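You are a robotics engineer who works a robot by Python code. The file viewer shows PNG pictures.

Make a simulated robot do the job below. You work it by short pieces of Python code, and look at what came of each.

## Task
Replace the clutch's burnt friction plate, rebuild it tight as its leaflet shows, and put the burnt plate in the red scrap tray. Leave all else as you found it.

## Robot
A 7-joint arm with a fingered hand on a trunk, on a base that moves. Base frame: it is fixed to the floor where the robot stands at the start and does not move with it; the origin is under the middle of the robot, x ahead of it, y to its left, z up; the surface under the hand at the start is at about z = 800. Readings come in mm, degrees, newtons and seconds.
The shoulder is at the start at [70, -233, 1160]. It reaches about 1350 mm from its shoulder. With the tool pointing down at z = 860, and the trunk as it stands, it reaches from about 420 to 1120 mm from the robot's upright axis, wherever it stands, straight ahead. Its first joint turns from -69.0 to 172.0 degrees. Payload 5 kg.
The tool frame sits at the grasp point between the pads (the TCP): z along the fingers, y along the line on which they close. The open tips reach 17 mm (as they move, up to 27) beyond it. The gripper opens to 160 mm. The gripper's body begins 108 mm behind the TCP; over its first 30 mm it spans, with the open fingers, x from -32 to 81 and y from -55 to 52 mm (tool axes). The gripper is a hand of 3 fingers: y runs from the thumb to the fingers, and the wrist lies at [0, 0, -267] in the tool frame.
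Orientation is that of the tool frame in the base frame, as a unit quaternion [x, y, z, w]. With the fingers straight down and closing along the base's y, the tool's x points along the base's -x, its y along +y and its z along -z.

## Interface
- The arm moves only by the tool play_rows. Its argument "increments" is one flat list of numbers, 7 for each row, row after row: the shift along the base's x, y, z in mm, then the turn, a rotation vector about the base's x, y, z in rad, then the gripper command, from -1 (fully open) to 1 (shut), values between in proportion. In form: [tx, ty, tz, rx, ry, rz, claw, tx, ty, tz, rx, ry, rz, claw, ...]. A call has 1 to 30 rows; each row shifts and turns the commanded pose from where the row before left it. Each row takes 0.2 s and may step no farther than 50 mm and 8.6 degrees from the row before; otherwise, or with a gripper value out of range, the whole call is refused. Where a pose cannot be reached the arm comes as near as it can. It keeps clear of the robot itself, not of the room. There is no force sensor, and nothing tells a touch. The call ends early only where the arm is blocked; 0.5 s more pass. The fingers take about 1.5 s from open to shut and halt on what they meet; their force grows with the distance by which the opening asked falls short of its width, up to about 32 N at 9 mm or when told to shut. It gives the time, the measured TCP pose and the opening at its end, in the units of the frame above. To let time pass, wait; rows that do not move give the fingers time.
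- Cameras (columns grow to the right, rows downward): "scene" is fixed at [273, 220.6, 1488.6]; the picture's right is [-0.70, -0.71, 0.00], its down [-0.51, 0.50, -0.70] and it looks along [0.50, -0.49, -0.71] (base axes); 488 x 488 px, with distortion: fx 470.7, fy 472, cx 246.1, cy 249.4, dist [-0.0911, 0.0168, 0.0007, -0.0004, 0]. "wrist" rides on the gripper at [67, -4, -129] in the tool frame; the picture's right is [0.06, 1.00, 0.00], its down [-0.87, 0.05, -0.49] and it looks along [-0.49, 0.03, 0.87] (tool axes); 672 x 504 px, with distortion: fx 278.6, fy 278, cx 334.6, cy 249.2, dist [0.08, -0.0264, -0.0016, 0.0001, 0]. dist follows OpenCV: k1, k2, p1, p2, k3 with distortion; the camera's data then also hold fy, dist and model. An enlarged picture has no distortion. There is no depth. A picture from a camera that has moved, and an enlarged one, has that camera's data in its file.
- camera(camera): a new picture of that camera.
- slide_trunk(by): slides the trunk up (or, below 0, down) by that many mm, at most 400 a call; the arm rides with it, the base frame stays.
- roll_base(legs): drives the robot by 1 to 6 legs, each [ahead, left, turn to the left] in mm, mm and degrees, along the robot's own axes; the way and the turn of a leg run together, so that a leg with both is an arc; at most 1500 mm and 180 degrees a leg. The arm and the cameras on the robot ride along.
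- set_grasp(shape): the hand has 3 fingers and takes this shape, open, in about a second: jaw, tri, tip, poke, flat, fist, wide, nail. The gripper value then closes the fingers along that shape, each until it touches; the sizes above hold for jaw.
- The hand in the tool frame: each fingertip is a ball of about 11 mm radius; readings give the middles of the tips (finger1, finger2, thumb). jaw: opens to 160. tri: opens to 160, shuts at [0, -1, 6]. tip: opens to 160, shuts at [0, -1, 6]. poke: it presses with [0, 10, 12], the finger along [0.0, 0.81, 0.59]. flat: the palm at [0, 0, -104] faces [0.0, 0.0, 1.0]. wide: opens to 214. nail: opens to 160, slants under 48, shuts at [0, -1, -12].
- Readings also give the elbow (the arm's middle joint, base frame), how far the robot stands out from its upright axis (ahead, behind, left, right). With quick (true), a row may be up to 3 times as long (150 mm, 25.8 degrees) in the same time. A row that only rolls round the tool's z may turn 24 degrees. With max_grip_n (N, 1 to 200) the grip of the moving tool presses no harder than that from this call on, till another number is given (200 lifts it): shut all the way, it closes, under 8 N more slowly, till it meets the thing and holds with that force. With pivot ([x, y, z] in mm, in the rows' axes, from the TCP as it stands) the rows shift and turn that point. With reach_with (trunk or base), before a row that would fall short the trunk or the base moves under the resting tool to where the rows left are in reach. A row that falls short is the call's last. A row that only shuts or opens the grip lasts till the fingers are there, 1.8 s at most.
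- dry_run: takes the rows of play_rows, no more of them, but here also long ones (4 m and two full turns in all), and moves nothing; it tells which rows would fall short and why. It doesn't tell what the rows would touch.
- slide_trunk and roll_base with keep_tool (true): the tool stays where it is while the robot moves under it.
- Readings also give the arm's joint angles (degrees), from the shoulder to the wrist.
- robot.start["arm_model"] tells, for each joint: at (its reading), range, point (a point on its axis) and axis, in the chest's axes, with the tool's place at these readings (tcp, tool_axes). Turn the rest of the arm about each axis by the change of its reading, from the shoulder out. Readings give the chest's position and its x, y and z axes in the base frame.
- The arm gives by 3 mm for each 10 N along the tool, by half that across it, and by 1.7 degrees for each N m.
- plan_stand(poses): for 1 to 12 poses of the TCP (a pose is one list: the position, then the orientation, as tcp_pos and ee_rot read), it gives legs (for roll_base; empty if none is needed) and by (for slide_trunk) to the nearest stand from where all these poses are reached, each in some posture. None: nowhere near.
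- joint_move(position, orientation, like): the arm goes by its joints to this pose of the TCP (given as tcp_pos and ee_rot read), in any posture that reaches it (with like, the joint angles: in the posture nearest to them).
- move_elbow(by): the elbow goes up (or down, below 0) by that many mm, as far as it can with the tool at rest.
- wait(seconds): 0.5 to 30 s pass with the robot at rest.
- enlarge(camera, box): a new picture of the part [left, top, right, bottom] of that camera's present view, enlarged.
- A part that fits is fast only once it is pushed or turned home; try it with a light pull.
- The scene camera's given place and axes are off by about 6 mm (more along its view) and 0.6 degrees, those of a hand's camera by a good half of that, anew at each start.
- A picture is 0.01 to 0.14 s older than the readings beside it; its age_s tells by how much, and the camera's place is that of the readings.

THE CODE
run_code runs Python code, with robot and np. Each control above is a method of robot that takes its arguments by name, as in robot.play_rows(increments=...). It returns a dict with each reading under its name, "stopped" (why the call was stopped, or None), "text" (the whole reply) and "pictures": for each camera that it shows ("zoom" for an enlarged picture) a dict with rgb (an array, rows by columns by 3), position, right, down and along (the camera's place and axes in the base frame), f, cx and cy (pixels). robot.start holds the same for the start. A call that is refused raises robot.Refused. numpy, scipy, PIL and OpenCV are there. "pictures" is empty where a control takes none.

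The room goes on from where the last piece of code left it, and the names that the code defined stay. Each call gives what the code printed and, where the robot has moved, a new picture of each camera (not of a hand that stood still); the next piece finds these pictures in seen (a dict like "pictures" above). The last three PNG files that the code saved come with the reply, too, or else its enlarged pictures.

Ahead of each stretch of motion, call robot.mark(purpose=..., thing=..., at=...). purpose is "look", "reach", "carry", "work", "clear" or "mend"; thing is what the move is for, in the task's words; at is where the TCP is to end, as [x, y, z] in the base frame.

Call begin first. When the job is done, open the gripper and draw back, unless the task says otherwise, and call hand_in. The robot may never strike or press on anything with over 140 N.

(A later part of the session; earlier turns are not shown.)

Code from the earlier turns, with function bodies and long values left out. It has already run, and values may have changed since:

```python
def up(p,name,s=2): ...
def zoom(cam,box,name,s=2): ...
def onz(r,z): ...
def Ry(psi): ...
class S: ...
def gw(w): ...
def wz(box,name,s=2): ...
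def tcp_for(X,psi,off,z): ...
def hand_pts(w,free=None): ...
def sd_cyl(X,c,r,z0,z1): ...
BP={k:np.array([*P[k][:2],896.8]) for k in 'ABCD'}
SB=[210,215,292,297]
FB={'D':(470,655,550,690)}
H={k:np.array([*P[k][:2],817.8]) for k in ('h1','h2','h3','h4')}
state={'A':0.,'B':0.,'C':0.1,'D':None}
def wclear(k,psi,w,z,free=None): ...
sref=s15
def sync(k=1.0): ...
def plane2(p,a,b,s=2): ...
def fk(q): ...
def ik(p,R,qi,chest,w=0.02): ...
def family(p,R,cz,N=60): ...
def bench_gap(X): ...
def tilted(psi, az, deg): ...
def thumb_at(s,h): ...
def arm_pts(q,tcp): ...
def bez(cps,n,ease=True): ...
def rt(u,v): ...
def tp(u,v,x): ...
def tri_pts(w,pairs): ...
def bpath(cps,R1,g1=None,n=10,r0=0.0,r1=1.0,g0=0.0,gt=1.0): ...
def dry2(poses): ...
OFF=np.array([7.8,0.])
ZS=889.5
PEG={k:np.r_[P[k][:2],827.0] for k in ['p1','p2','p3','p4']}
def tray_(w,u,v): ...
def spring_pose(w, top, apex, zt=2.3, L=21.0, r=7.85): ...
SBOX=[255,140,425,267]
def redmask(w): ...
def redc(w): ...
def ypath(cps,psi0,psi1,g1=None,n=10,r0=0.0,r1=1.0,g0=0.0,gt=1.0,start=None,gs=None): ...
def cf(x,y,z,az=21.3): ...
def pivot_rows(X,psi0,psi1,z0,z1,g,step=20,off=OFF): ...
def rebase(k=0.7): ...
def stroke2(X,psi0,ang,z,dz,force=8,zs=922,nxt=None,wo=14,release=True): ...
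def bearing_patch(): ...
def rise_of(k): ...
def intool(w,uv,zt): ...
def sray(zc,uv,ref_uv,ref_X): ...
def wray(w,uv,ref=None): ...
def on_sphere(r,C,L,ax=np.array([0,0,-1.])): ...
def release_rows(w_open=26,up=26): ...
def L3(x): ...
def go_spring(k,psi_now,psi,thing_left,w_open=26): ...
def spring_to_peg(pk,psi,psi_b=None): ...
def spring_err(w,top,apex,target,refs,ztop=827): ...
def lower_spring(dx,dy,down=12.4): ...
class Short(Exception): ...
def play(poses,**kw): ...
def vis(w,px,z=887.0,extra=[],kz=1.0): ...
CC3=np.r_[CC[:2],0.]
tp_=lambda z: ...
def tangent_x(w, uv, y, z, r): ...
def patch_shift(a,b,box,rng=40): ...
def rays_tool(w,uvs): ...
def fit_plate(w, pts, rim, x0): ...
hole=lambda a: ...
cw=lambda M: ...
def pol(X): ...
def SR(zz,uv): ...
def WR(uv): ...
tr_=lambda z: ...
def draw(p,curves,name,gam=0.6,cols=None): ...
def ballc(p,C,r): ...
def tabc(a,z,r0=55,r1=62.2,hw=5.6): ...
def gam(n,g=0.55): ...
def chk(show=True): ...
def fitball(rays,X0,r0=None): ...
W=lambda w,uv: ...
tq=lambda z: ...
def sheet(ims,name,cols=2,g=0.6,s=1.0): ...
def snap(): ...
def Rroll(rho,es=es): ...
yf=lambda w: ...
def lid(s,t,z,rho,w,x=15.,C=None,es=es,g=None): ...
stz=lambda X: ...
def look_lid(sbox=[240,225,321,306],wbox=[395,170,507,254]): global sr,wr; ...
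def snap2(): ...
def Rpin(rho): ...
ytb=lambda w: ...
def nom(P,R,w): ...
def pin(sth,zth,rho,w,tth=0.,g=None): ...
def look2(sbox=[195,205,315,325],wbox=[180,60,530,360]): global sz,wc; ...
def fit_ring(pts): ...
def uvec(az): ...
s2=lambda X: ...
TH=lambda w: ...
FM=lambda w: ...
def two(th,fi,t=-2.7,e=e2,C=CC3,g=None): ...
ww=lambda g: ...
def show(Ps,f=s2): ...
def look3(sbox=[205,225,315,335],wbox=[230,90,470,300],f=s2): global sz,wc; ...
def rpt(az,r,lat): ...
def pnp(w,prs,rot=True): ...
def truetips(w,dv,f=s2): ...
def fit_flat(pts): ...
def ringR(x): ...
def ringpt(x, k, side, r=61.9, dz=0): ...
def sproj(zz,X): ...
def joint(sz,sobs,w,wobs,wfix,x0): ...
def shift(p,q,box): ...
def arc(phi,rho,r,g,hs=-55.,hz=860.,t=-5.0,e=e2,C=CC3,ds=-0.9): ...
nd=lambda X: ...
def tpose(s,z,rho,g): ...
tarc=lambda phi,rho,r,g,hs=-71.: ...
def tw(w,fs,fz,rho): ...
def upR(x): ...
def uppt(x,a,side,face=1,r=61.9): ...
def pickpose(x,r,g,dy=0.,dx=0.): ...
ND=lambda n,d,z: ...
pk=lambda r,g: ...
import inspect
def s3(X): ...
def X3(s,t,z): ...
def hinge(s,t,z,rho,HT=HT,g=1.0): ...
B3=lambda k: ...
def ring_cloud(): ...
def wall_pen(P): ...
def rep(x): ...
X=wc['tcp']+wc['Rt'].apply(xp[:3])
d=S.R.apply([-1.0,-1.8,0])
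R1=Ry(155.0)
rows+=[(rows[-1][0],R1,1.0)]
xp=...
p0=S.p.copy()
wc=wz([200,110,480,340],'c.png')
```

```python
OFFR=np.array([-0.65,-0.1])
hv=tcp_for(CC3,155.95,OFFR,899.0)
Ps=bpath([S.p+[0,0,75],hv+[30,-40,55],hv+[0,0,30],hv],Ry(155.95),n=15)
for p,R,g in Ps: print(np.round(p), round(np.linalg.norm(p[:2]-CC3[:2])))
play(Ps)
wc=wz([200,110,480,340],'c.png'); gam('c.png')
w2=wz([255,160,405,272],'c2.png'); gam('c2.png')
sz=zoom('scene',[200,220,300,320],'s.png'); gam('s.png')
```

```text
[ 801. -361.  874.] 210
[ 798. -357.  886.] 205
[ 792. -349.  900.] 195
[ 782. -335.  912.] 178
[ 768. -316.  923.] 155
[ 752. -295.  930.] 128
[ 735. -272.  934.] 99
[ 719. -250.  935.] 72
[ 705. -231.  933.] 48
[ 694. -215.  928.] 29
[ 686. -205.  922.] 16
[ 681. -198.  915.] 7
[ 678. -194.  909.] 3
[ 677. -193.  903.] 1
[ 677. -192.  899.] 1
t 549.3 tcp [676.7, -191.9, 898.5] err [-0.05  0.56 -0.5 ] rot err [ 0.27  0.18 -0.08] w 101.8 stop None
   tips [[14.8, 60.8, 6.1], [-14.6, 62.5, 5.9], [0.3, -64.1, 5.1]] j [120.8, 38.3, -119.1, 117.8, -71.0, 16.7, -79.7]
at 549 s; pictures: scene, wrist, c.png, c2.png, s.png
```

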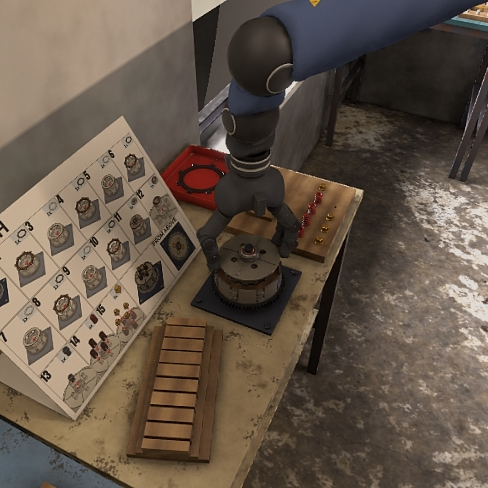

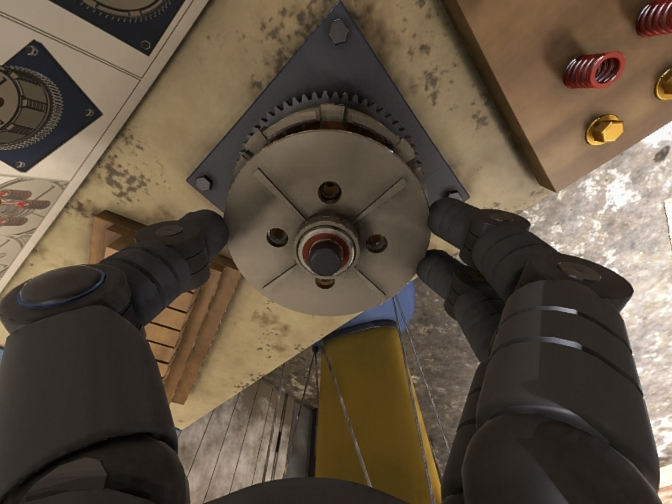

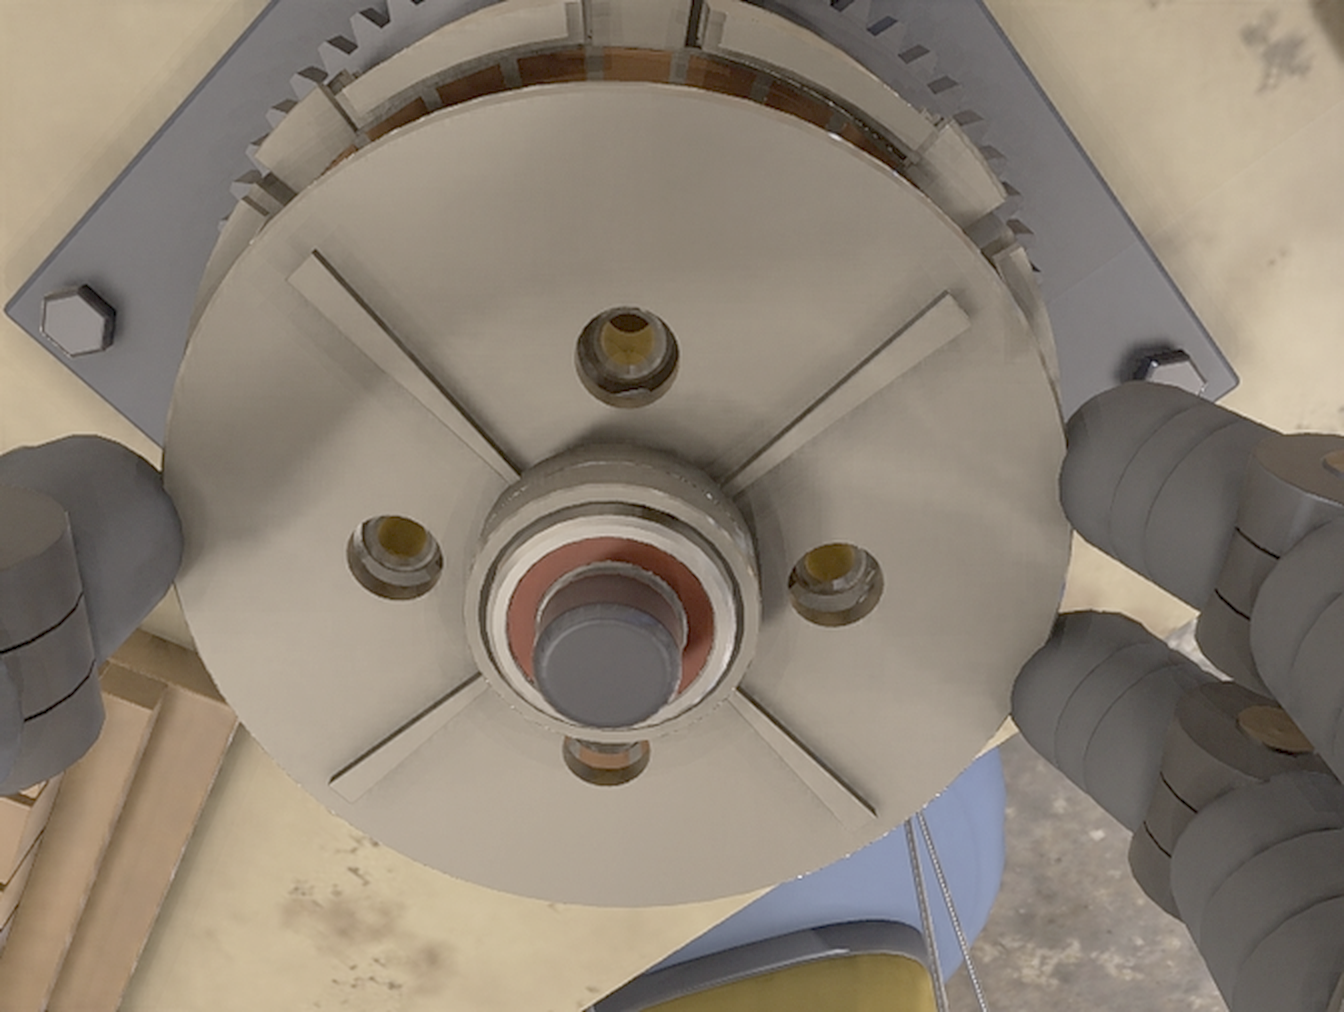

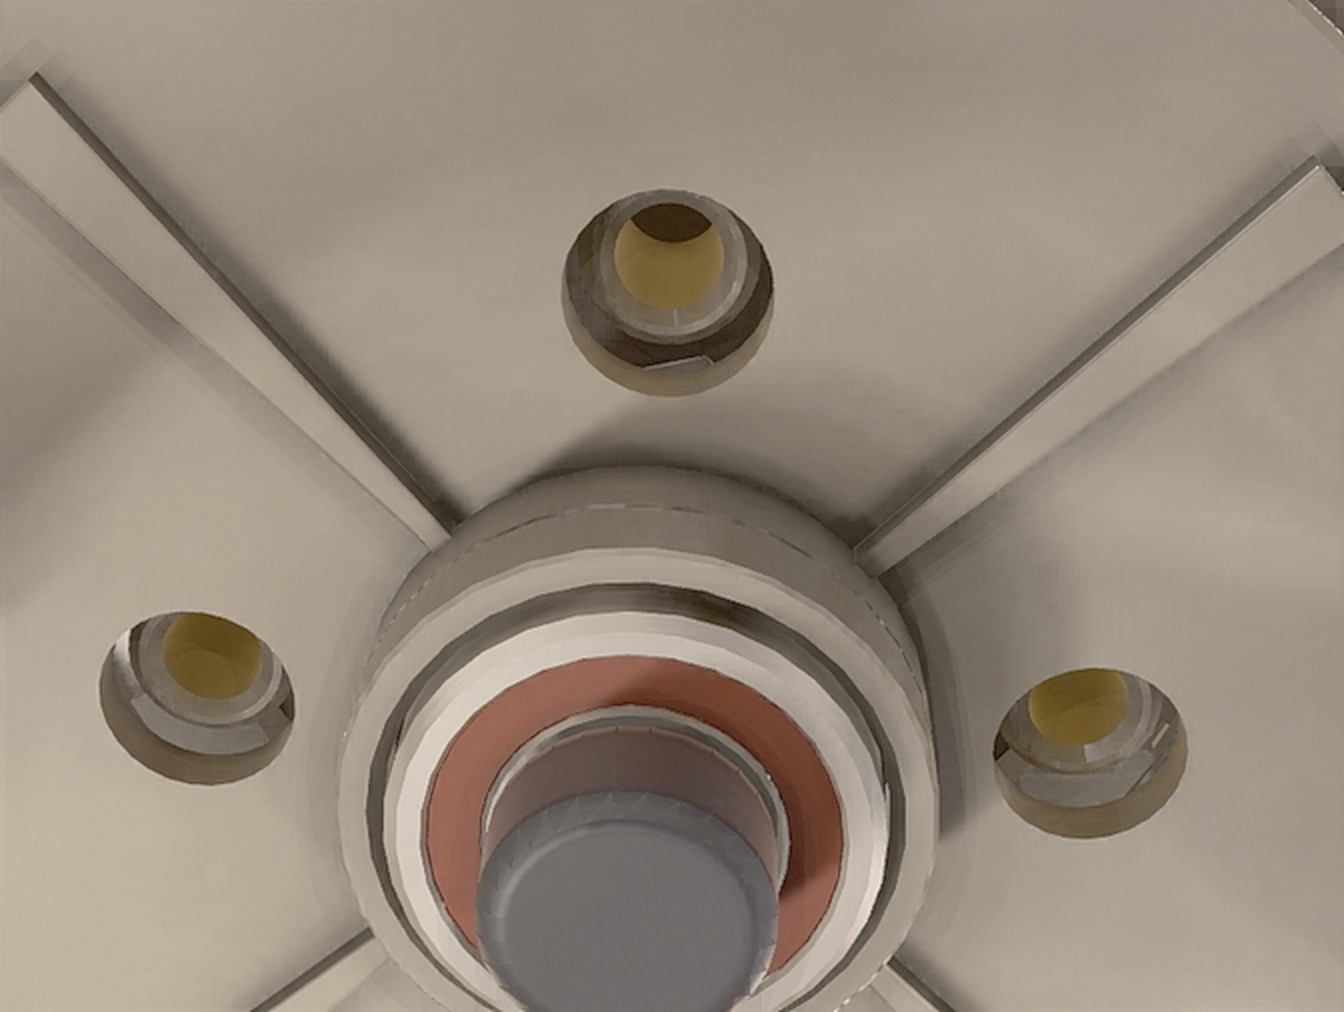

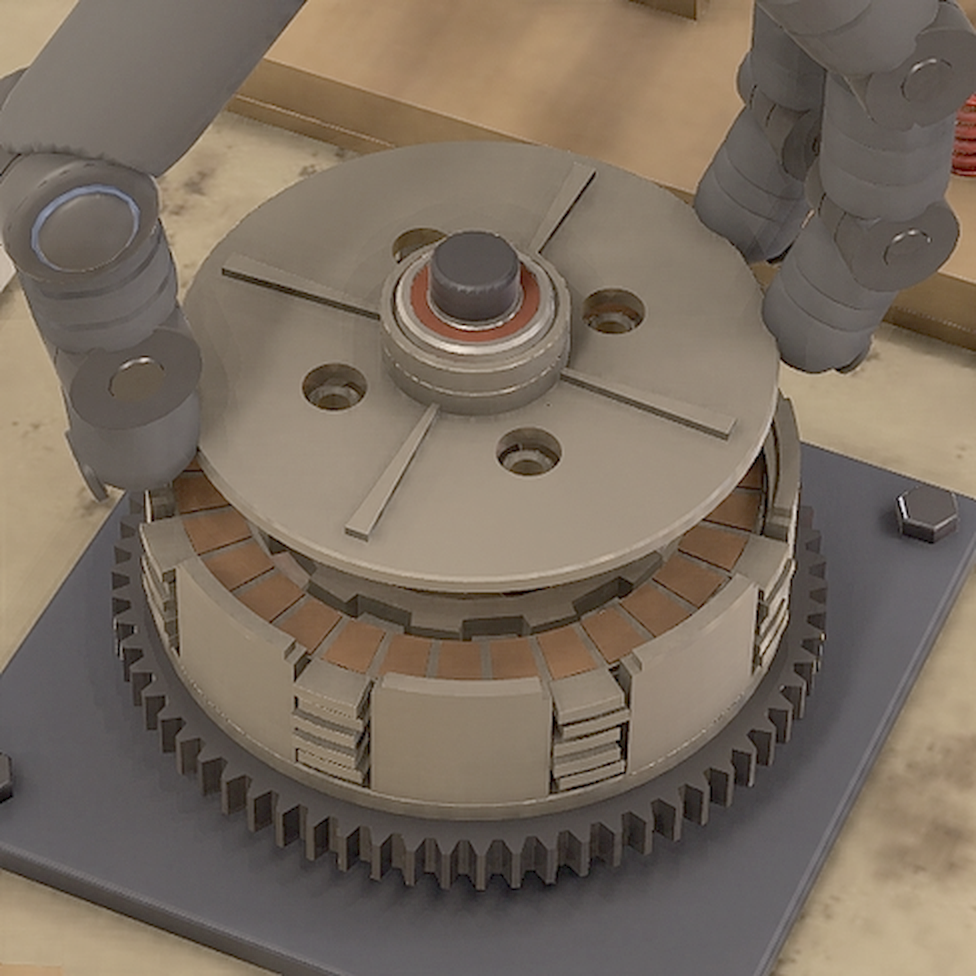

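```python
hs=[(667,292),(197,698),(1090,753)]; ps=[(669,256),(213,654),(1077,699)]
Hh_=np.array([intool(w2,u,4.6) for u in hs]); print(np.round(Hh_,2))
for zt in (9,10,11,12,13):
    Pp=np.array([intool(w2,u,zt) for u in ps]); D=(Pp-Hh_)[:,:2]; print(zt,np.round(D,2).tolist(),np.round(D.mean(0),2))
# scene view: holes
for k,uv in (('C',(335,386)),('D',(529,451)),('B',(613,311))):
    o,d=SR(sz,uv)
    print(k,[ (z,np.round(onz((o,d),z)[:2]-BP[k][:2],1)) for z in (892,893,894)])
print(S.R.apply([1,0,0]),S.R.apply([0,1,0]))
```

```text
[[ 25.8    0.03   4.6 ]
 [ -0.5  -26.43   4.6 ]
 [ -1.04  26.63   4.6 ]]
9 [[0.62, 0.0], [0.73, 0.2], [1.33, -0.4]] [ 0.9  -0.07]
10 [[0.31, 0.0], [0.23, 0.01], [0.83, -0.21]] [ 0.46 -0.07]
11 [[-0.0, -0.0], [-0.28, -0.19], [0.32, -0.02]] [ 0.02 -0.07]
12 [[-0.32, -0.0], [-0.78, -0.38], [-0.18, 0.17]] [-0.43 -0.07]
13 [[-0.63, -0.0], [-1.29, -0.57], [-0.68, 0.36]] [-0.87 -0.07]
C [(892, array([-0.4, -0. ])), (893, array([-1.1,  0.6])), (894, array([-1.8,  1.2]))]
D [(892, array([-0.5,  0. ])), (893, array([-1.1,  0.7])), (894, array([-1.7,  1.4]))]
B [(892, array([-0.3, -0.2])), (893, array([-0.9,  0.5])), (894, array([-1.6,  1.3]))]
[ 0.91 -0.41  0.  ] [-0.41 -0.91  0.  ]
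at 549 s; pictures: none, as the robot has not moved
```

```python
p0=S.p.copy(); d=S.R.apply([0.35,-0.07,0])
play([(p0+d+[0,0,-dz],S.R,1.0) for dz in (1,2.5,4.5,6.5)])
w2=wz([255,160,405,272],'c2.png'); gam('c2.png')
sz=zoom('scene',[200,220,300,320],'s.png'); gam('s.png')
```

```text
t 550.6 tcp [677.8, -192.1, 891.2] err [ 0.7   0.43 -1.3 ] rot err [ 0.27  0.18 -0.08] w 70.0 stop None
   tips [[15.0, 46.3, 6.3], [-15.1, 45.2, 5.5], [-0.1, -44.4, 4.0]] j [120.2, 38.3, -119.3, 117.6, -70.7, 16.1, -79.8]
at 551 s; pictures: scene, wrist, c2.png, s.png
```

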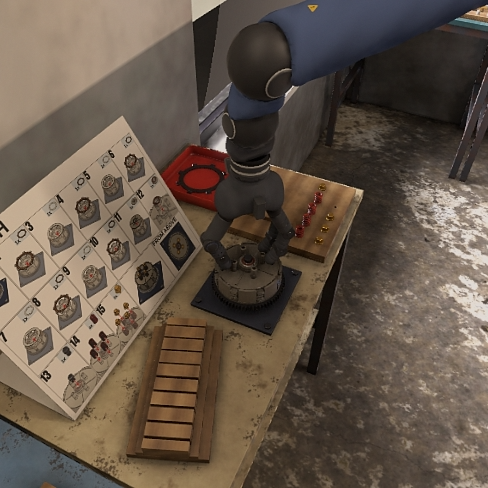

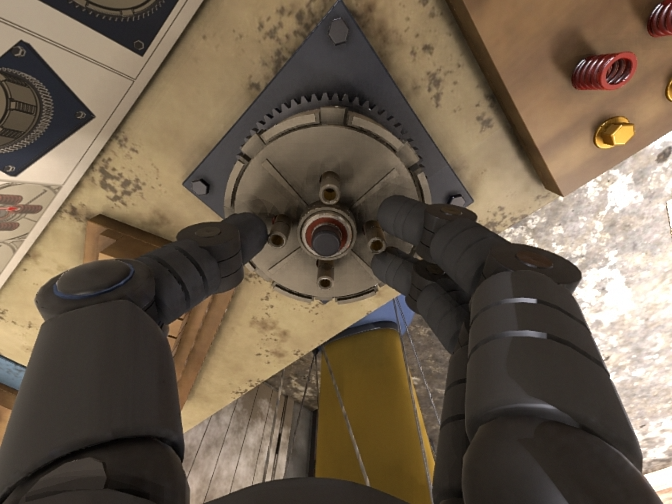

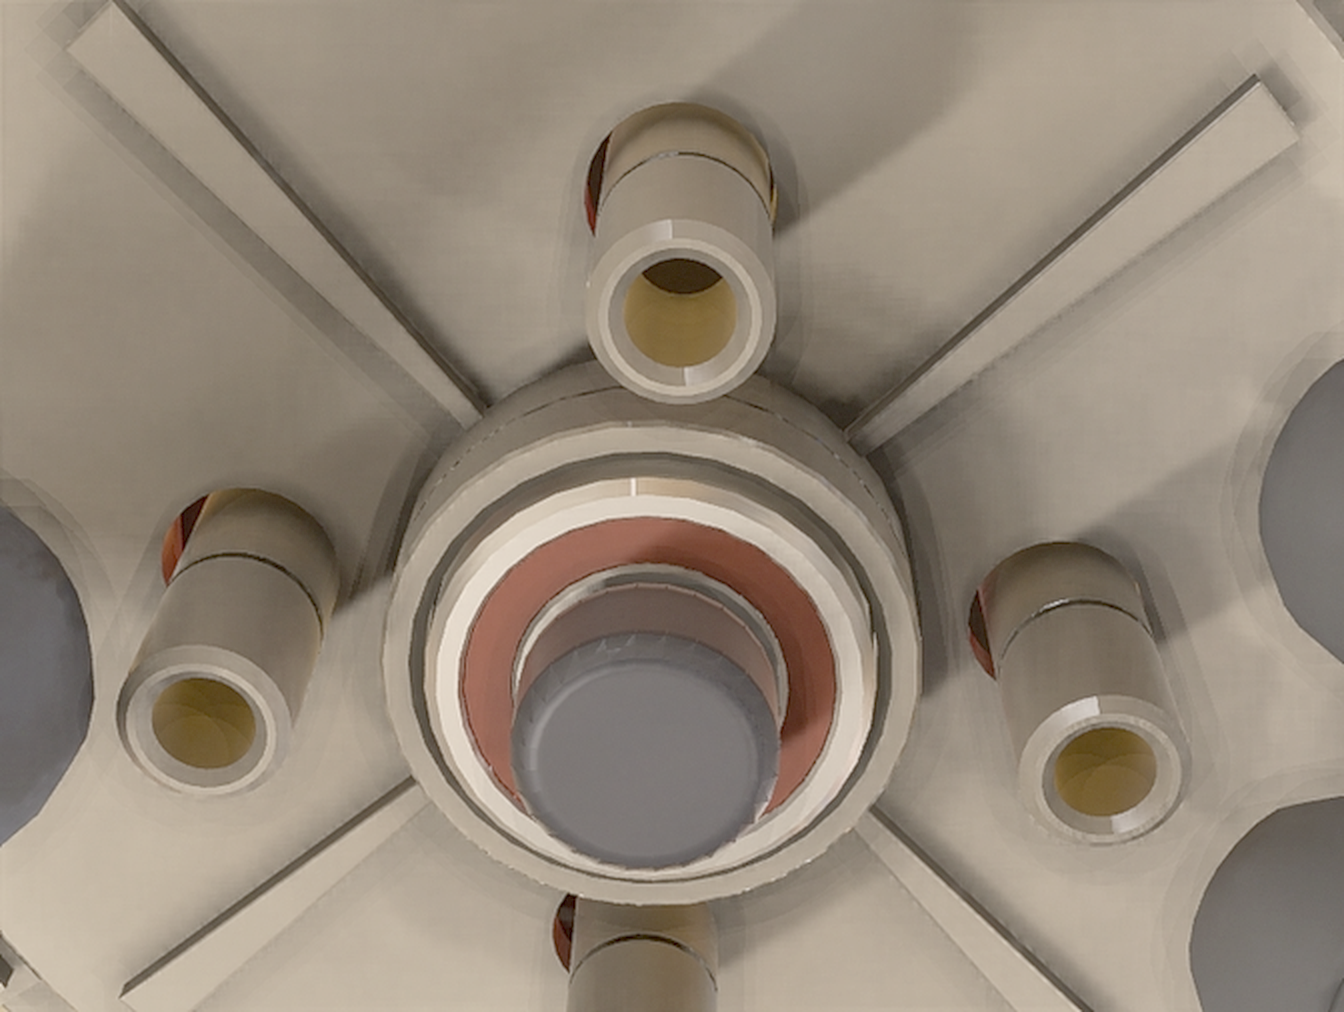

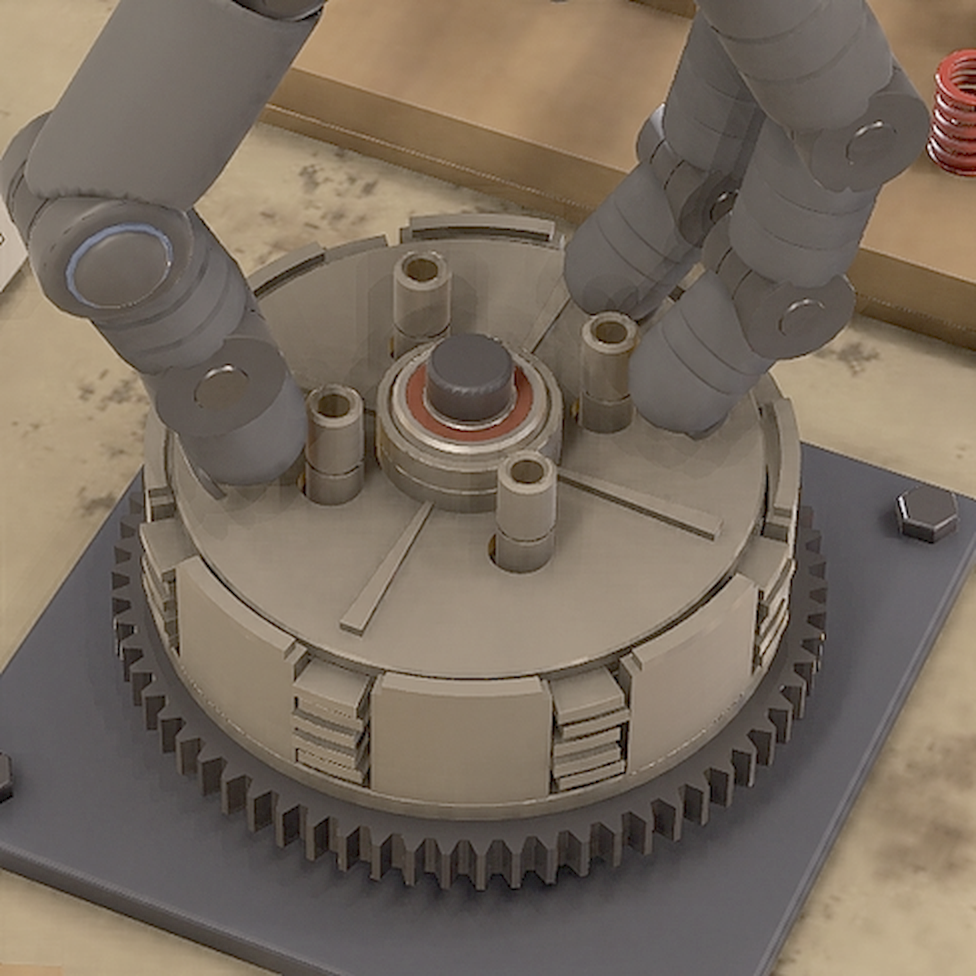

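```python
r=robot.camera(camera='wrist'); print(r['text'][:600])
wc=wz([200,110,480,340],'c.png'); gam('c.png')
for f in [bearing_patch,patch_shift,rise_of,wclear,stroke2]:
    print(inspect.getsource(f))
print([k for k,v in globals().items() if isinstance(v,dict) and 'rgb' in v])
```

```text
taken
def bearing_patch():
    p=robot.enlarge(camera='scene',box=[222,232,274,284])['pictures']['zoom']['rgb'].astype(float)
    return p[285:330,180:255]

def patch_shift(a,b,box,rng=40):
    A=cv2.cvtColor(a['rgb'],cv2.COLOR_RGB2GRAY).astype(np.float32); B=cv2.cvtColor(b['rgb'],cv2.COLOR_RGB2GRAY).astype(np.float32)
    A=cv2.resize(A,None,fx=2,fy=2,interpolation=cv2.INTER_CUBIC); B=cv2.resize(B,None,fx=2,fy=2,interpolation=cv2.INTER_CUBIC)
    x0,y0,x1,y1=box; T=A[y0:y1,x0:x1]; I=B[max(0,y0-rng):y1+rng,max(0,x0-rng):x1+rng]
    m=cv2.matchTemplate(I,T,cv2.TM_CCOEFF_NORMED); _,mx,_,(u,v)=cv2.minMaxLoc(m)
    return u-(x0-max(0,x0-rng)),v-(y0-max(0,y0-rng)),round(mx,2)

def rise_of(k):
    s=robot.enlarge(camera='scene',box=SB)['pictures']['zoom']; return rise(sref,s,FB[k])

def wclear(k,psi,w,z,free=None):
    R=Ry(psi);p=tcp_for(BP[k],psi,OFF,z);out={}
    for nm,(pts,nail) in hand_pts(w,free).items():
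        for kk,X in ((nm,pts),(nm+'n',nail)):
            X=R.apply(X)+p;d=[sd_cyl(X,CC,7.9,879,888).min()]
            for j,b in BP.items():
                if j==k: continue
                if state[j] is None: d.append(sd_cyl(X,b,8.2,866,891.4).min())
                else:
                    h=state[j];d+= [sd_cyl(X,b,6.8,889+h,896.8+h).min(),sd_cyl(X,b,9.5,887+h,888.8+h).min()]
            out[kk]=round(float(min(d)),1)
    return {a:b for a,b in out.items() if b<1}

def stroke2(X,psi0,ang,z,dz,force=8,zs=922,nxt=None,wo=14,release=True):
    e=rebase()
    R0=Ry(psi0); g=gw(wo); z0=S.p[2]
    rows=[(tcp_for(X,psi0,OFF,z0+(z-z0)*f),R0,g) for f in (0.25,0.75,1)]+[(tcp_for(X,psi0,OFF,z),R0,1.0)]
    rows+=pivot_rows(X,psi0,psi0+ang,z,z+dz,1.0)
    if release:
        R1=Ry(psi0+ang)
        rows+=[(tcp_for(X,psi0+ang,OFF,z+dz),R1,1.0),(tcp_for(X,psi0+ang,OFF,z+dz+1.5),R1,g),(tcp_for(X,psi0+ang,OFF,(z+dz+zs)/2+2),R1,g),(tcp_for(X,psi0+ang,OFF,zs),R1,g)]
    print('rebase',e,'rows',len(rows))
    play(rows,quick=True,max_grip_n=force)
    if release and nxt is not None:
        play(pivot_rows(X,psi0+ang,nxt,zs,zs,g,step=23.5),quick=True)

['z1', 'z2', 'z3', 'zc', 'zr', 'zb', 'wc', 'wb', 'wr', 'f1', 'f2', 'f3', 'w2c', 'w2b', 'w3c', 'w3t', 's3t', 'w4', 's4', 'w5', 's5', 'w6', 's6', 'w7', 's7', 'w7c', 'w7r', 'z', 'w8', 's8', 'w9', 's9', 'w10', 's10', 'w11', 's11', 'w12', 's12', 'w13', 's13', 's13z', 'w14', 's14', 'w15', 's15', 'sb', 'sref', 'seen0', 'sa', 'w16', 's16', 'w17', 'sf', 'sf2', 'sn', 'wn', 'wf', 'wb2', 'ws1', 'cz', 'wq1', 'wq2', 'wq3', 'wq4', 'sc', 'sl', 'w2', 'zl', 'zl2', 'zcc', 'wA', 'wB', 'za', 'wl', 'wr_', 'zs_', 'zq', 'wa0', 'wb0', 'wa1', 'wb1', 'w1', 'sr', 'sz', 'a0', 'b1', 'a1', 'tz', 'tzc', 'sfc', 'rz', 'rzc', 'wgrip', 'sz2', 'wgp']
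at 551 s; pictures: c.png
```

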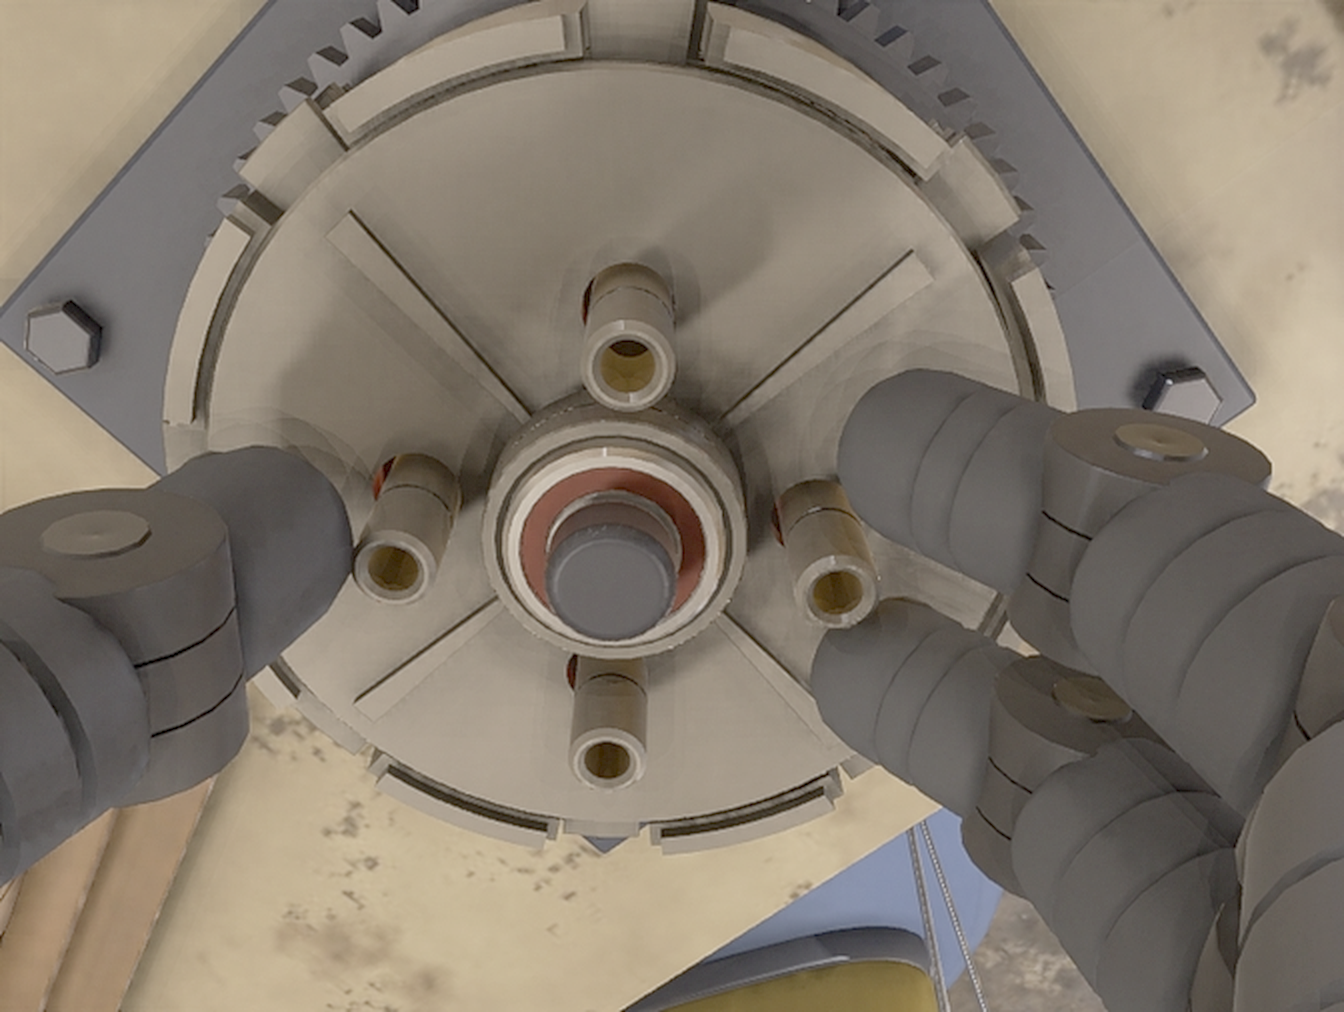

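```python
print(PEG,H,SBOX,SB,FB,state,ZS)
def pclear(X0,psi,w,z,obs,free=None):
    R=Ry(psi);p=tcp_for(X0,psi,OFF,z); m=99
    for nm,(pts,nail) in hand_pts(w,free).items():
        for X in (pts,nail):
            X=R.apply(X)+p
            for (c,r,z0,z1) in obs: m=min(m,sd_cyl(X,np.array(c[:2]),r,z0,z1).min())
    return round(float(m),1)
bolts=[(H['h1'],9.5,817,820),(H['h2'],9.5,817,820),(H['h3'],9.5,817,820),(H['h1'],7,817,828),(H['h2'],7,817,828),(H['h3'],7,817,828),(np.array([760,-514.]),9.5,817,828)]
spr=lambda ks:[(PEG[k],8.7,817,840.5) for k in ks]
for pk,oth in (('p4',['p1','p2','p3']),('p3',['p1','p2']),('p2',['p1']),('p1',['p2','p3','p4']),('p2',['p3','p4']),('p3',['p4'])):
    print(pk,oth,{a:pclear(PEG[pk],a,22,841.5,bolts+spr(oth)) for a in range(-60,221,20)})
```

```text
{'p1': array([ 693.96, -358.34,  827.  ]), 'p2': array([ 708.68, -396.24,  827.  ]), 'p3': array([ 723.29, -433.63,  827.  ]), 'p4': array([ 737.9 , -471.42,  827.  ])} {'h1': array([ 654.36, -373.47,  817.8 ]), 'h2': array([ 668.97, -411.11,  817.8 ]), 'h3': array([ 683.47, -448.59,  817.8 ]), 'h4': array([ 697.75, -486.09,  817.8 ])} [255, 140, 425, 267] [210, 215, 292, 297] {'D': (470, 655, 550, 690), 'A': (345, 405, 430, 440), 'B': (575, 480, 660, 515), 'C': (235, 570, 320, 605)} {'A': None, 'B': None, 'C': 0.1, 'D': None} 889.5
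p4 ['p1', 'p2', 'p3'] {-60: 15.9, -40: 9.7, -20: 0.9, 0: -4.4, 20: -4.2, 40: -3.7, 60: -8.2, 80: -6.1, 100: 2.9, 120: 11.9, 140: 7.8, 160: -0.6, 180: -6.7, 200: -4.0, 220: 2.7}
p3 ['p1', 'p2'] {-60: 4.6, -40: 9.4, -20: 0.8, 0: -4.8, 20: -4.3, 40: -3.5, 60: -8.0, 80: -6.5, 100: 2.5, 120: 7.2, 140: 1.3, 160: -3.0, 180: -7.1, 200: -4.4, 220: 2.6}
p2 ['p1'] {-60: 4.5, -40: 9.8, -20: 1.1, 0: -4.3, 20: -4.1, 40: -3.6, 60: -8.4, 80: -6.0, 100: 2.9, 120: 7.1, 140: 1.2, 160: -3.1, 180: -6.6, 200: -3.9, 220: 2.7}
p1 ['p2', 'p3', 'p4'] {-60: 4.4, -40: 8.0, -20: -0.4, 0: -6.6, 20: -3.9, 40: 2.7, 60: 10.9, 80: 3.6, 100: 3.5, 120: 6.9, 140: 1.2, 160: -3.1, 180: -4.3, 200: -4.1, 220: -3.6}
p2 ['p3', 'p4'] {-60: 4.5, -40: 7.7, -20: -0.8, 0: -7.1, 20: -4.4, 40: 2.6, 60: 10.8, 80: 3.5, 100: 3.5, 120: 7.1, 140: 1.2, 160: -3.1, 180: -4.8, 200: -4.3, 220: -3.5}
p3 ['p4'] {-60: 4.6, -40: 7.8, -20: -0.6, 0: -6.7, 20: -4.0, 40: 2.7, 60: 10.9, 80: 3.6, 100: 3.6, 120: 7.2, 140: 1.3, 160: -3.0, 180: -4.4, 200: -4.2, 220: -3.7}
at 551 s; pictures: none, as the robot has not moved
```

```python
p0=S.p.copy()
robot.mark(purpose='clear',thing='pressure plate',at=[float(v) for v in p0+[0,0,34]])
play([(p0,S.R,gw(78)),(p0+[0,0,10],S.R,gw(84)),(p0+[0,0,26],S.R,gw(100)),(p0+[0,0,34],S.R,gw(116))])
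hv=tcp_for(PEG['p1'],120,OFF,868)
robot.mark(purpose='reach',thing='clutch spring',at=[float(v) for v in tcp_for(PEG['p1'],120,OFF,841.5)])
r=robot.set_grasp(shape='tip'); S.last=r; S.g=-1.0; print(r['tcp_pos'],r['width'])
Ps=ypath([S.p+[0,-70,10],hv+[0,10,55],hv],155.95,120,gw(21),n=12,r1=0.8,gt=0.8)
for p,R,g in Ps: print(np.round(p),round(ww(g)))
play(Ps)
wc=wz(SBOX,'c.png'); gam('c.png')
sz=zoom('scene',SB,'s.png'); gam('s.png')
up(sref,'r.png',2); gam('r.png')
```

```text
t 553.0 tcp [677.4, -193.4, 926.5] err [ 0.3  -0.87  0.  ] rot err [ 0.25  0.06 -0.08] w 110.6 stop None
   tips [[14.9, 67.9, 6.3], [-15.1, 67.5, 5.9], [-0.5, -69.1, 5.8]] j [123.1, 38.4, -118.7, 117.4, -72.0, 19.2, -80.1]
[677.3, -193.3, 926.4] 158.7
[ 677. -202.  928.] 146
[ 678. -216.  929.] 131
[ 678. -234.  930.] 117
[ 680. -254.  929.] 102
[ 682. -274.  926.] 88
[ 684. -295.  922.] 73
[ 686. -313.  915.] 59
[ 687. -328.  906.] 44
[ 689. -339.  895.] 30
[ 690. -346.  885.] 21
[ 690. -350.  875.] 21
[ 690. -352.  868.] 21
t 556.8 tcp [689.2, -351.9, 867.3] err [-0.86 -0.31 -0.7 ] rot err [0.21 0.14 0.16] w 22.9 stop None
   tips [[14.4, 18.7, 5.1], [-15.2, 17.9, 5.6], [0.5, -20.3, 2.2]] j [121.0, 51.6, -124.2, 114.1, -74.2, 13.3, -61.2]
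at 557 s; pictures: scene, wrist, c.png, s.png, r.png
```

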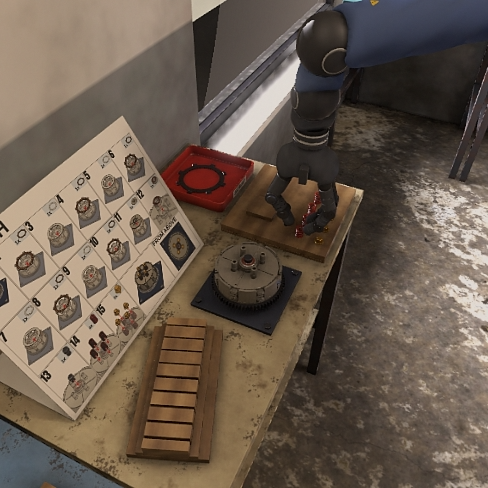

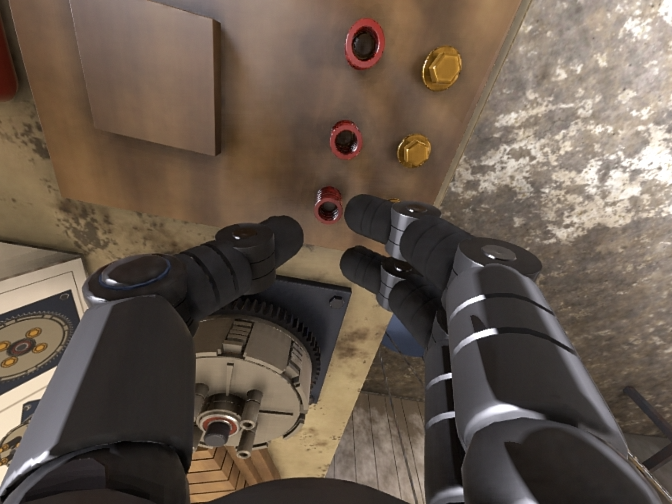

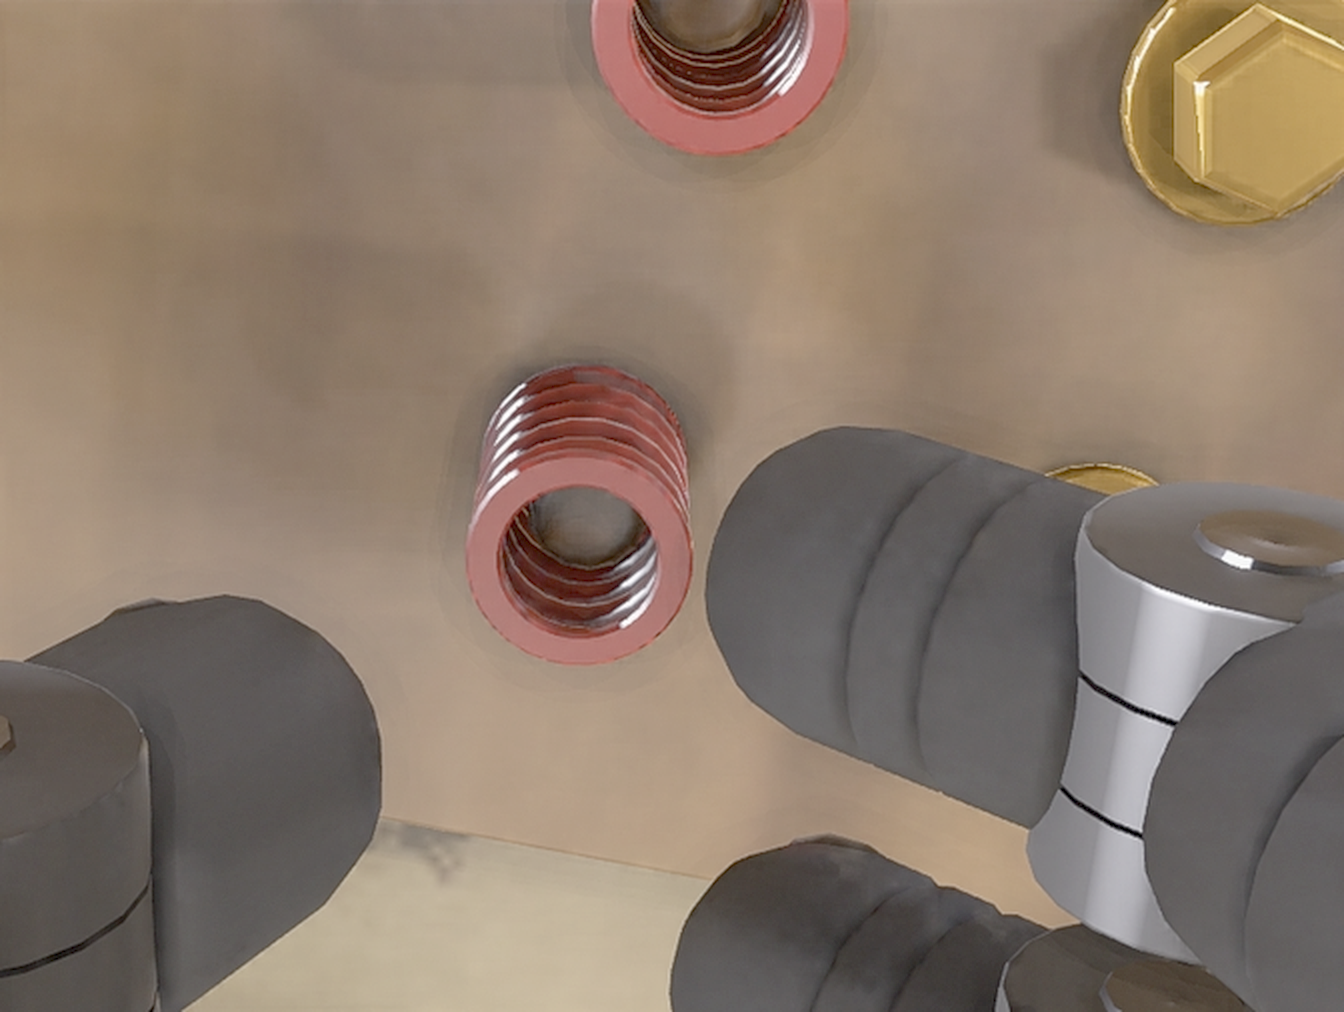

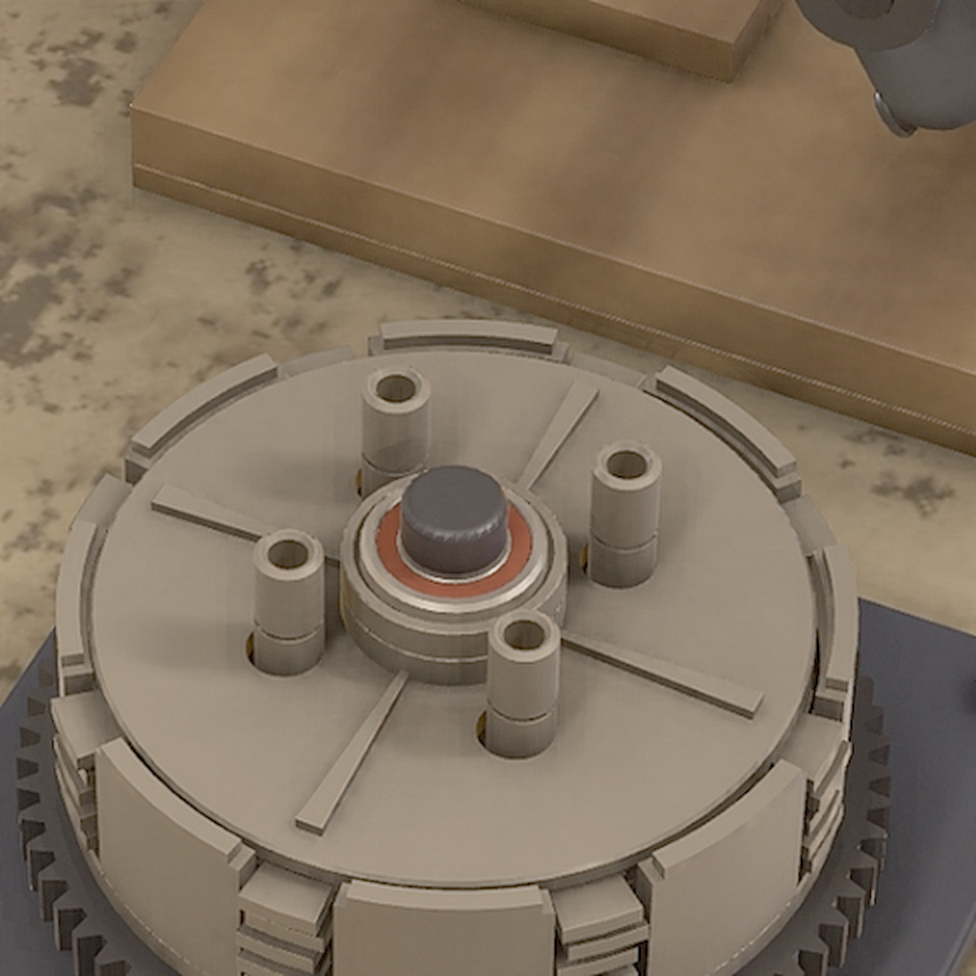

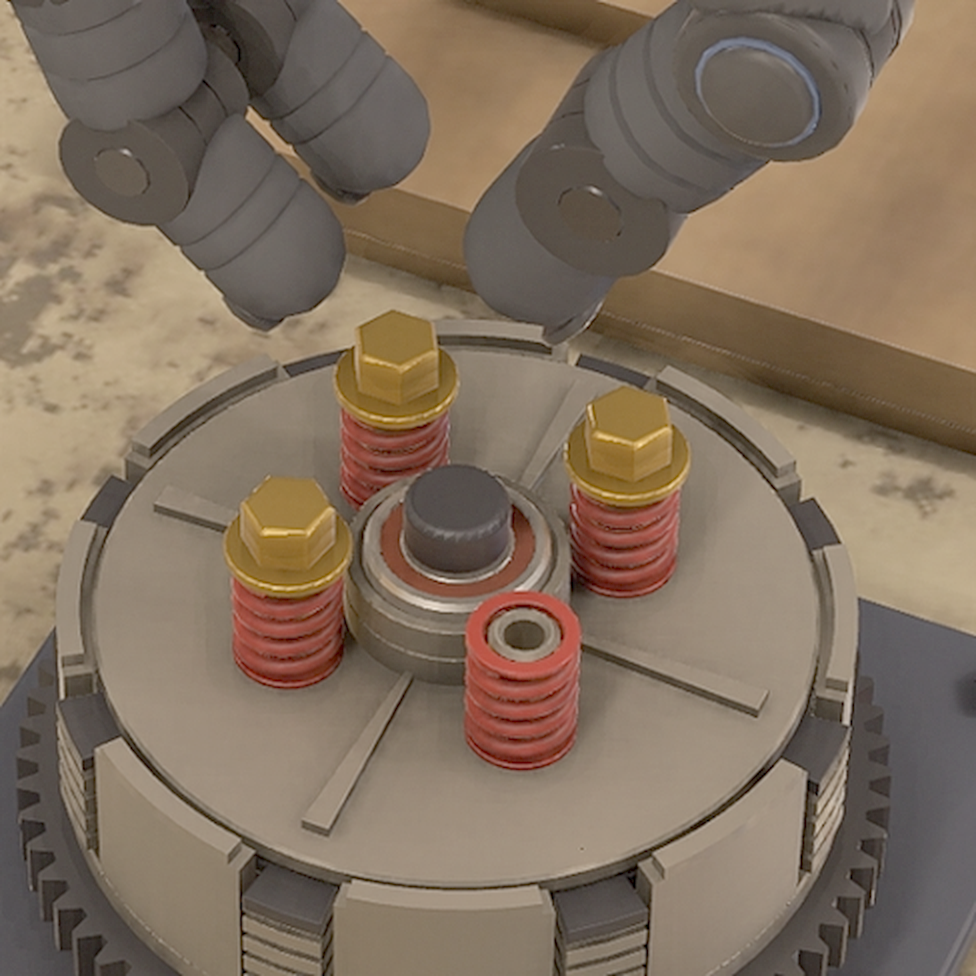

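```python
for zt in (24,26,28,30):
    a,b,c=intool(wc,(467,556),zt),intool(wc,(694,562),zt),intool(wc,(580,560),zt)
    print(zt,np.round(c,2),round(np.linalg.norm(a-b),2))
for zt in (46,48,50): print('bottom apex',zt,np.round(intool(wc,(592,364),zt)-[8.1,0,0],2))
print(wc['tcp']-S.p, wc['Rt'].inv().apply(PEG['p1']+[0,0,12.8]-wc['tcp']))
```

```text
24 [ 8.51 -0.16 24.  ] 16.49
26 [ 7.71 -0.16 26.  ] 16.71
28 [ 6.91 -0.17 28.  ] 16.93
30 [ 6.11 -0.17 30.  ] 17.14
bottom apex 46 [ 8.27 -0.05 46.  ]
bottom apex 48 [ 7.67 -0.05 48.  ]
bottom apex 50 [ 7.06 -0.05 50.  ]
[ 0.88  0.39 -0.47] [ 7.83  0.92 27.69]
at 557 s; pictures: none, as the robot has not moved
```

```python
def spring_pick(dx,dy,down):
    p0=S.p.copy(); d=S.R.apply([dx,dy,0]); g=S.g
    rows=[(p0+d*min(1,3*f)+[0,0,-down*f],S.R,g) for f in (0.2,0.6,0.9,1)]; rows.append((rows[-1][0],S.R,1.0))
    play(rows,max_grip_n=6); print('width',S.last['width'])
def spring_carry(k,psi0,psi1,offs=(7.4,0),z=914.5):
    hv=tcp_for(BP[k],psi1,offs,z); p0=S.p.copy()
    robot.mark(purpose='carry',thing='clutch spring',at=L3(hv-[0,0,25]))
    rows=[(p0+[0,0,dz],S.R,1.0) for dz in (3,11,24)]
    n=max(11,int(abs(psi0-psi1)/13)+1)
    rows+=ypath([p0+[0,0,95],hv+[0,-70,35],hv+[0,0,28],hv],psi0,psi1,n=n,r0=0.1,r1=0.85,start=rows[-1][0])
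    low=[(np.round(np.linalg.norm((p+R.apply([7.4,0,0]))[:2]-CC3[:2])),round(p[2]-23.5)) for p,R,g in rows]; print(low)
    play(rows,quick=True)
def slook():
    global wc,sz
    wc=wz([235,130,425,330],'c.png'); gam('c.png'); sz=zoom('scene',SB,'s.png'); gam('s.png')
spring_pick(-0.1,-0.15,24.5)
assert 6<S.last['width']<22
spring_carry('D',120,130.6); slook()
```

```text
t 558.9 tcp [690.1, -351.6, 843.2] err [-0.04 -0.17 -0.3 ] rot err [0.21 0.14 0.16] w 8.9 stop None
   tips [[15.1, 17.5, 5.6], [-15.4, 10.4, 5.7], [0.6, -18.8, 5.4]] j [118.9, 51.7, -124.4, 114.0, -72.9, 11.5, -61.2]
width 8.9
[(np.float64(167.0), 823), (np.float64(167.0), 831), (np.float64(167.0), 844), (np.float64(165.0), 857), (np.float64(157.0), 874), (np.float64(141.0), 891), (np.float64(117.0), 904), (np.float64(87.0), 912), (np.float64(57.0), 915), (np.float64(35.0), 914), (np.float64(24.0), 909), (np.float64(25.0), 903), (np.float64(26.0), 896), (np.float64(27.0), 891)]
t 562.1 tcp [647.4, -176.3, 913.4] err [ 0.63 -0.69 -1.1 ] rot err [ 0.26  0.01 -0.14] w 5.9 stop None
   tips [[14.4, 16.9, 7.7], [-14.9, 5.6, 5.2], [0.5, -14.4, 4.1]] j [123.7, 37.4, -119.6, 121.7, -69.6, 18.1, -49.7]
at 562 s; pictures: scene, wrist, c.png, s.png
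```

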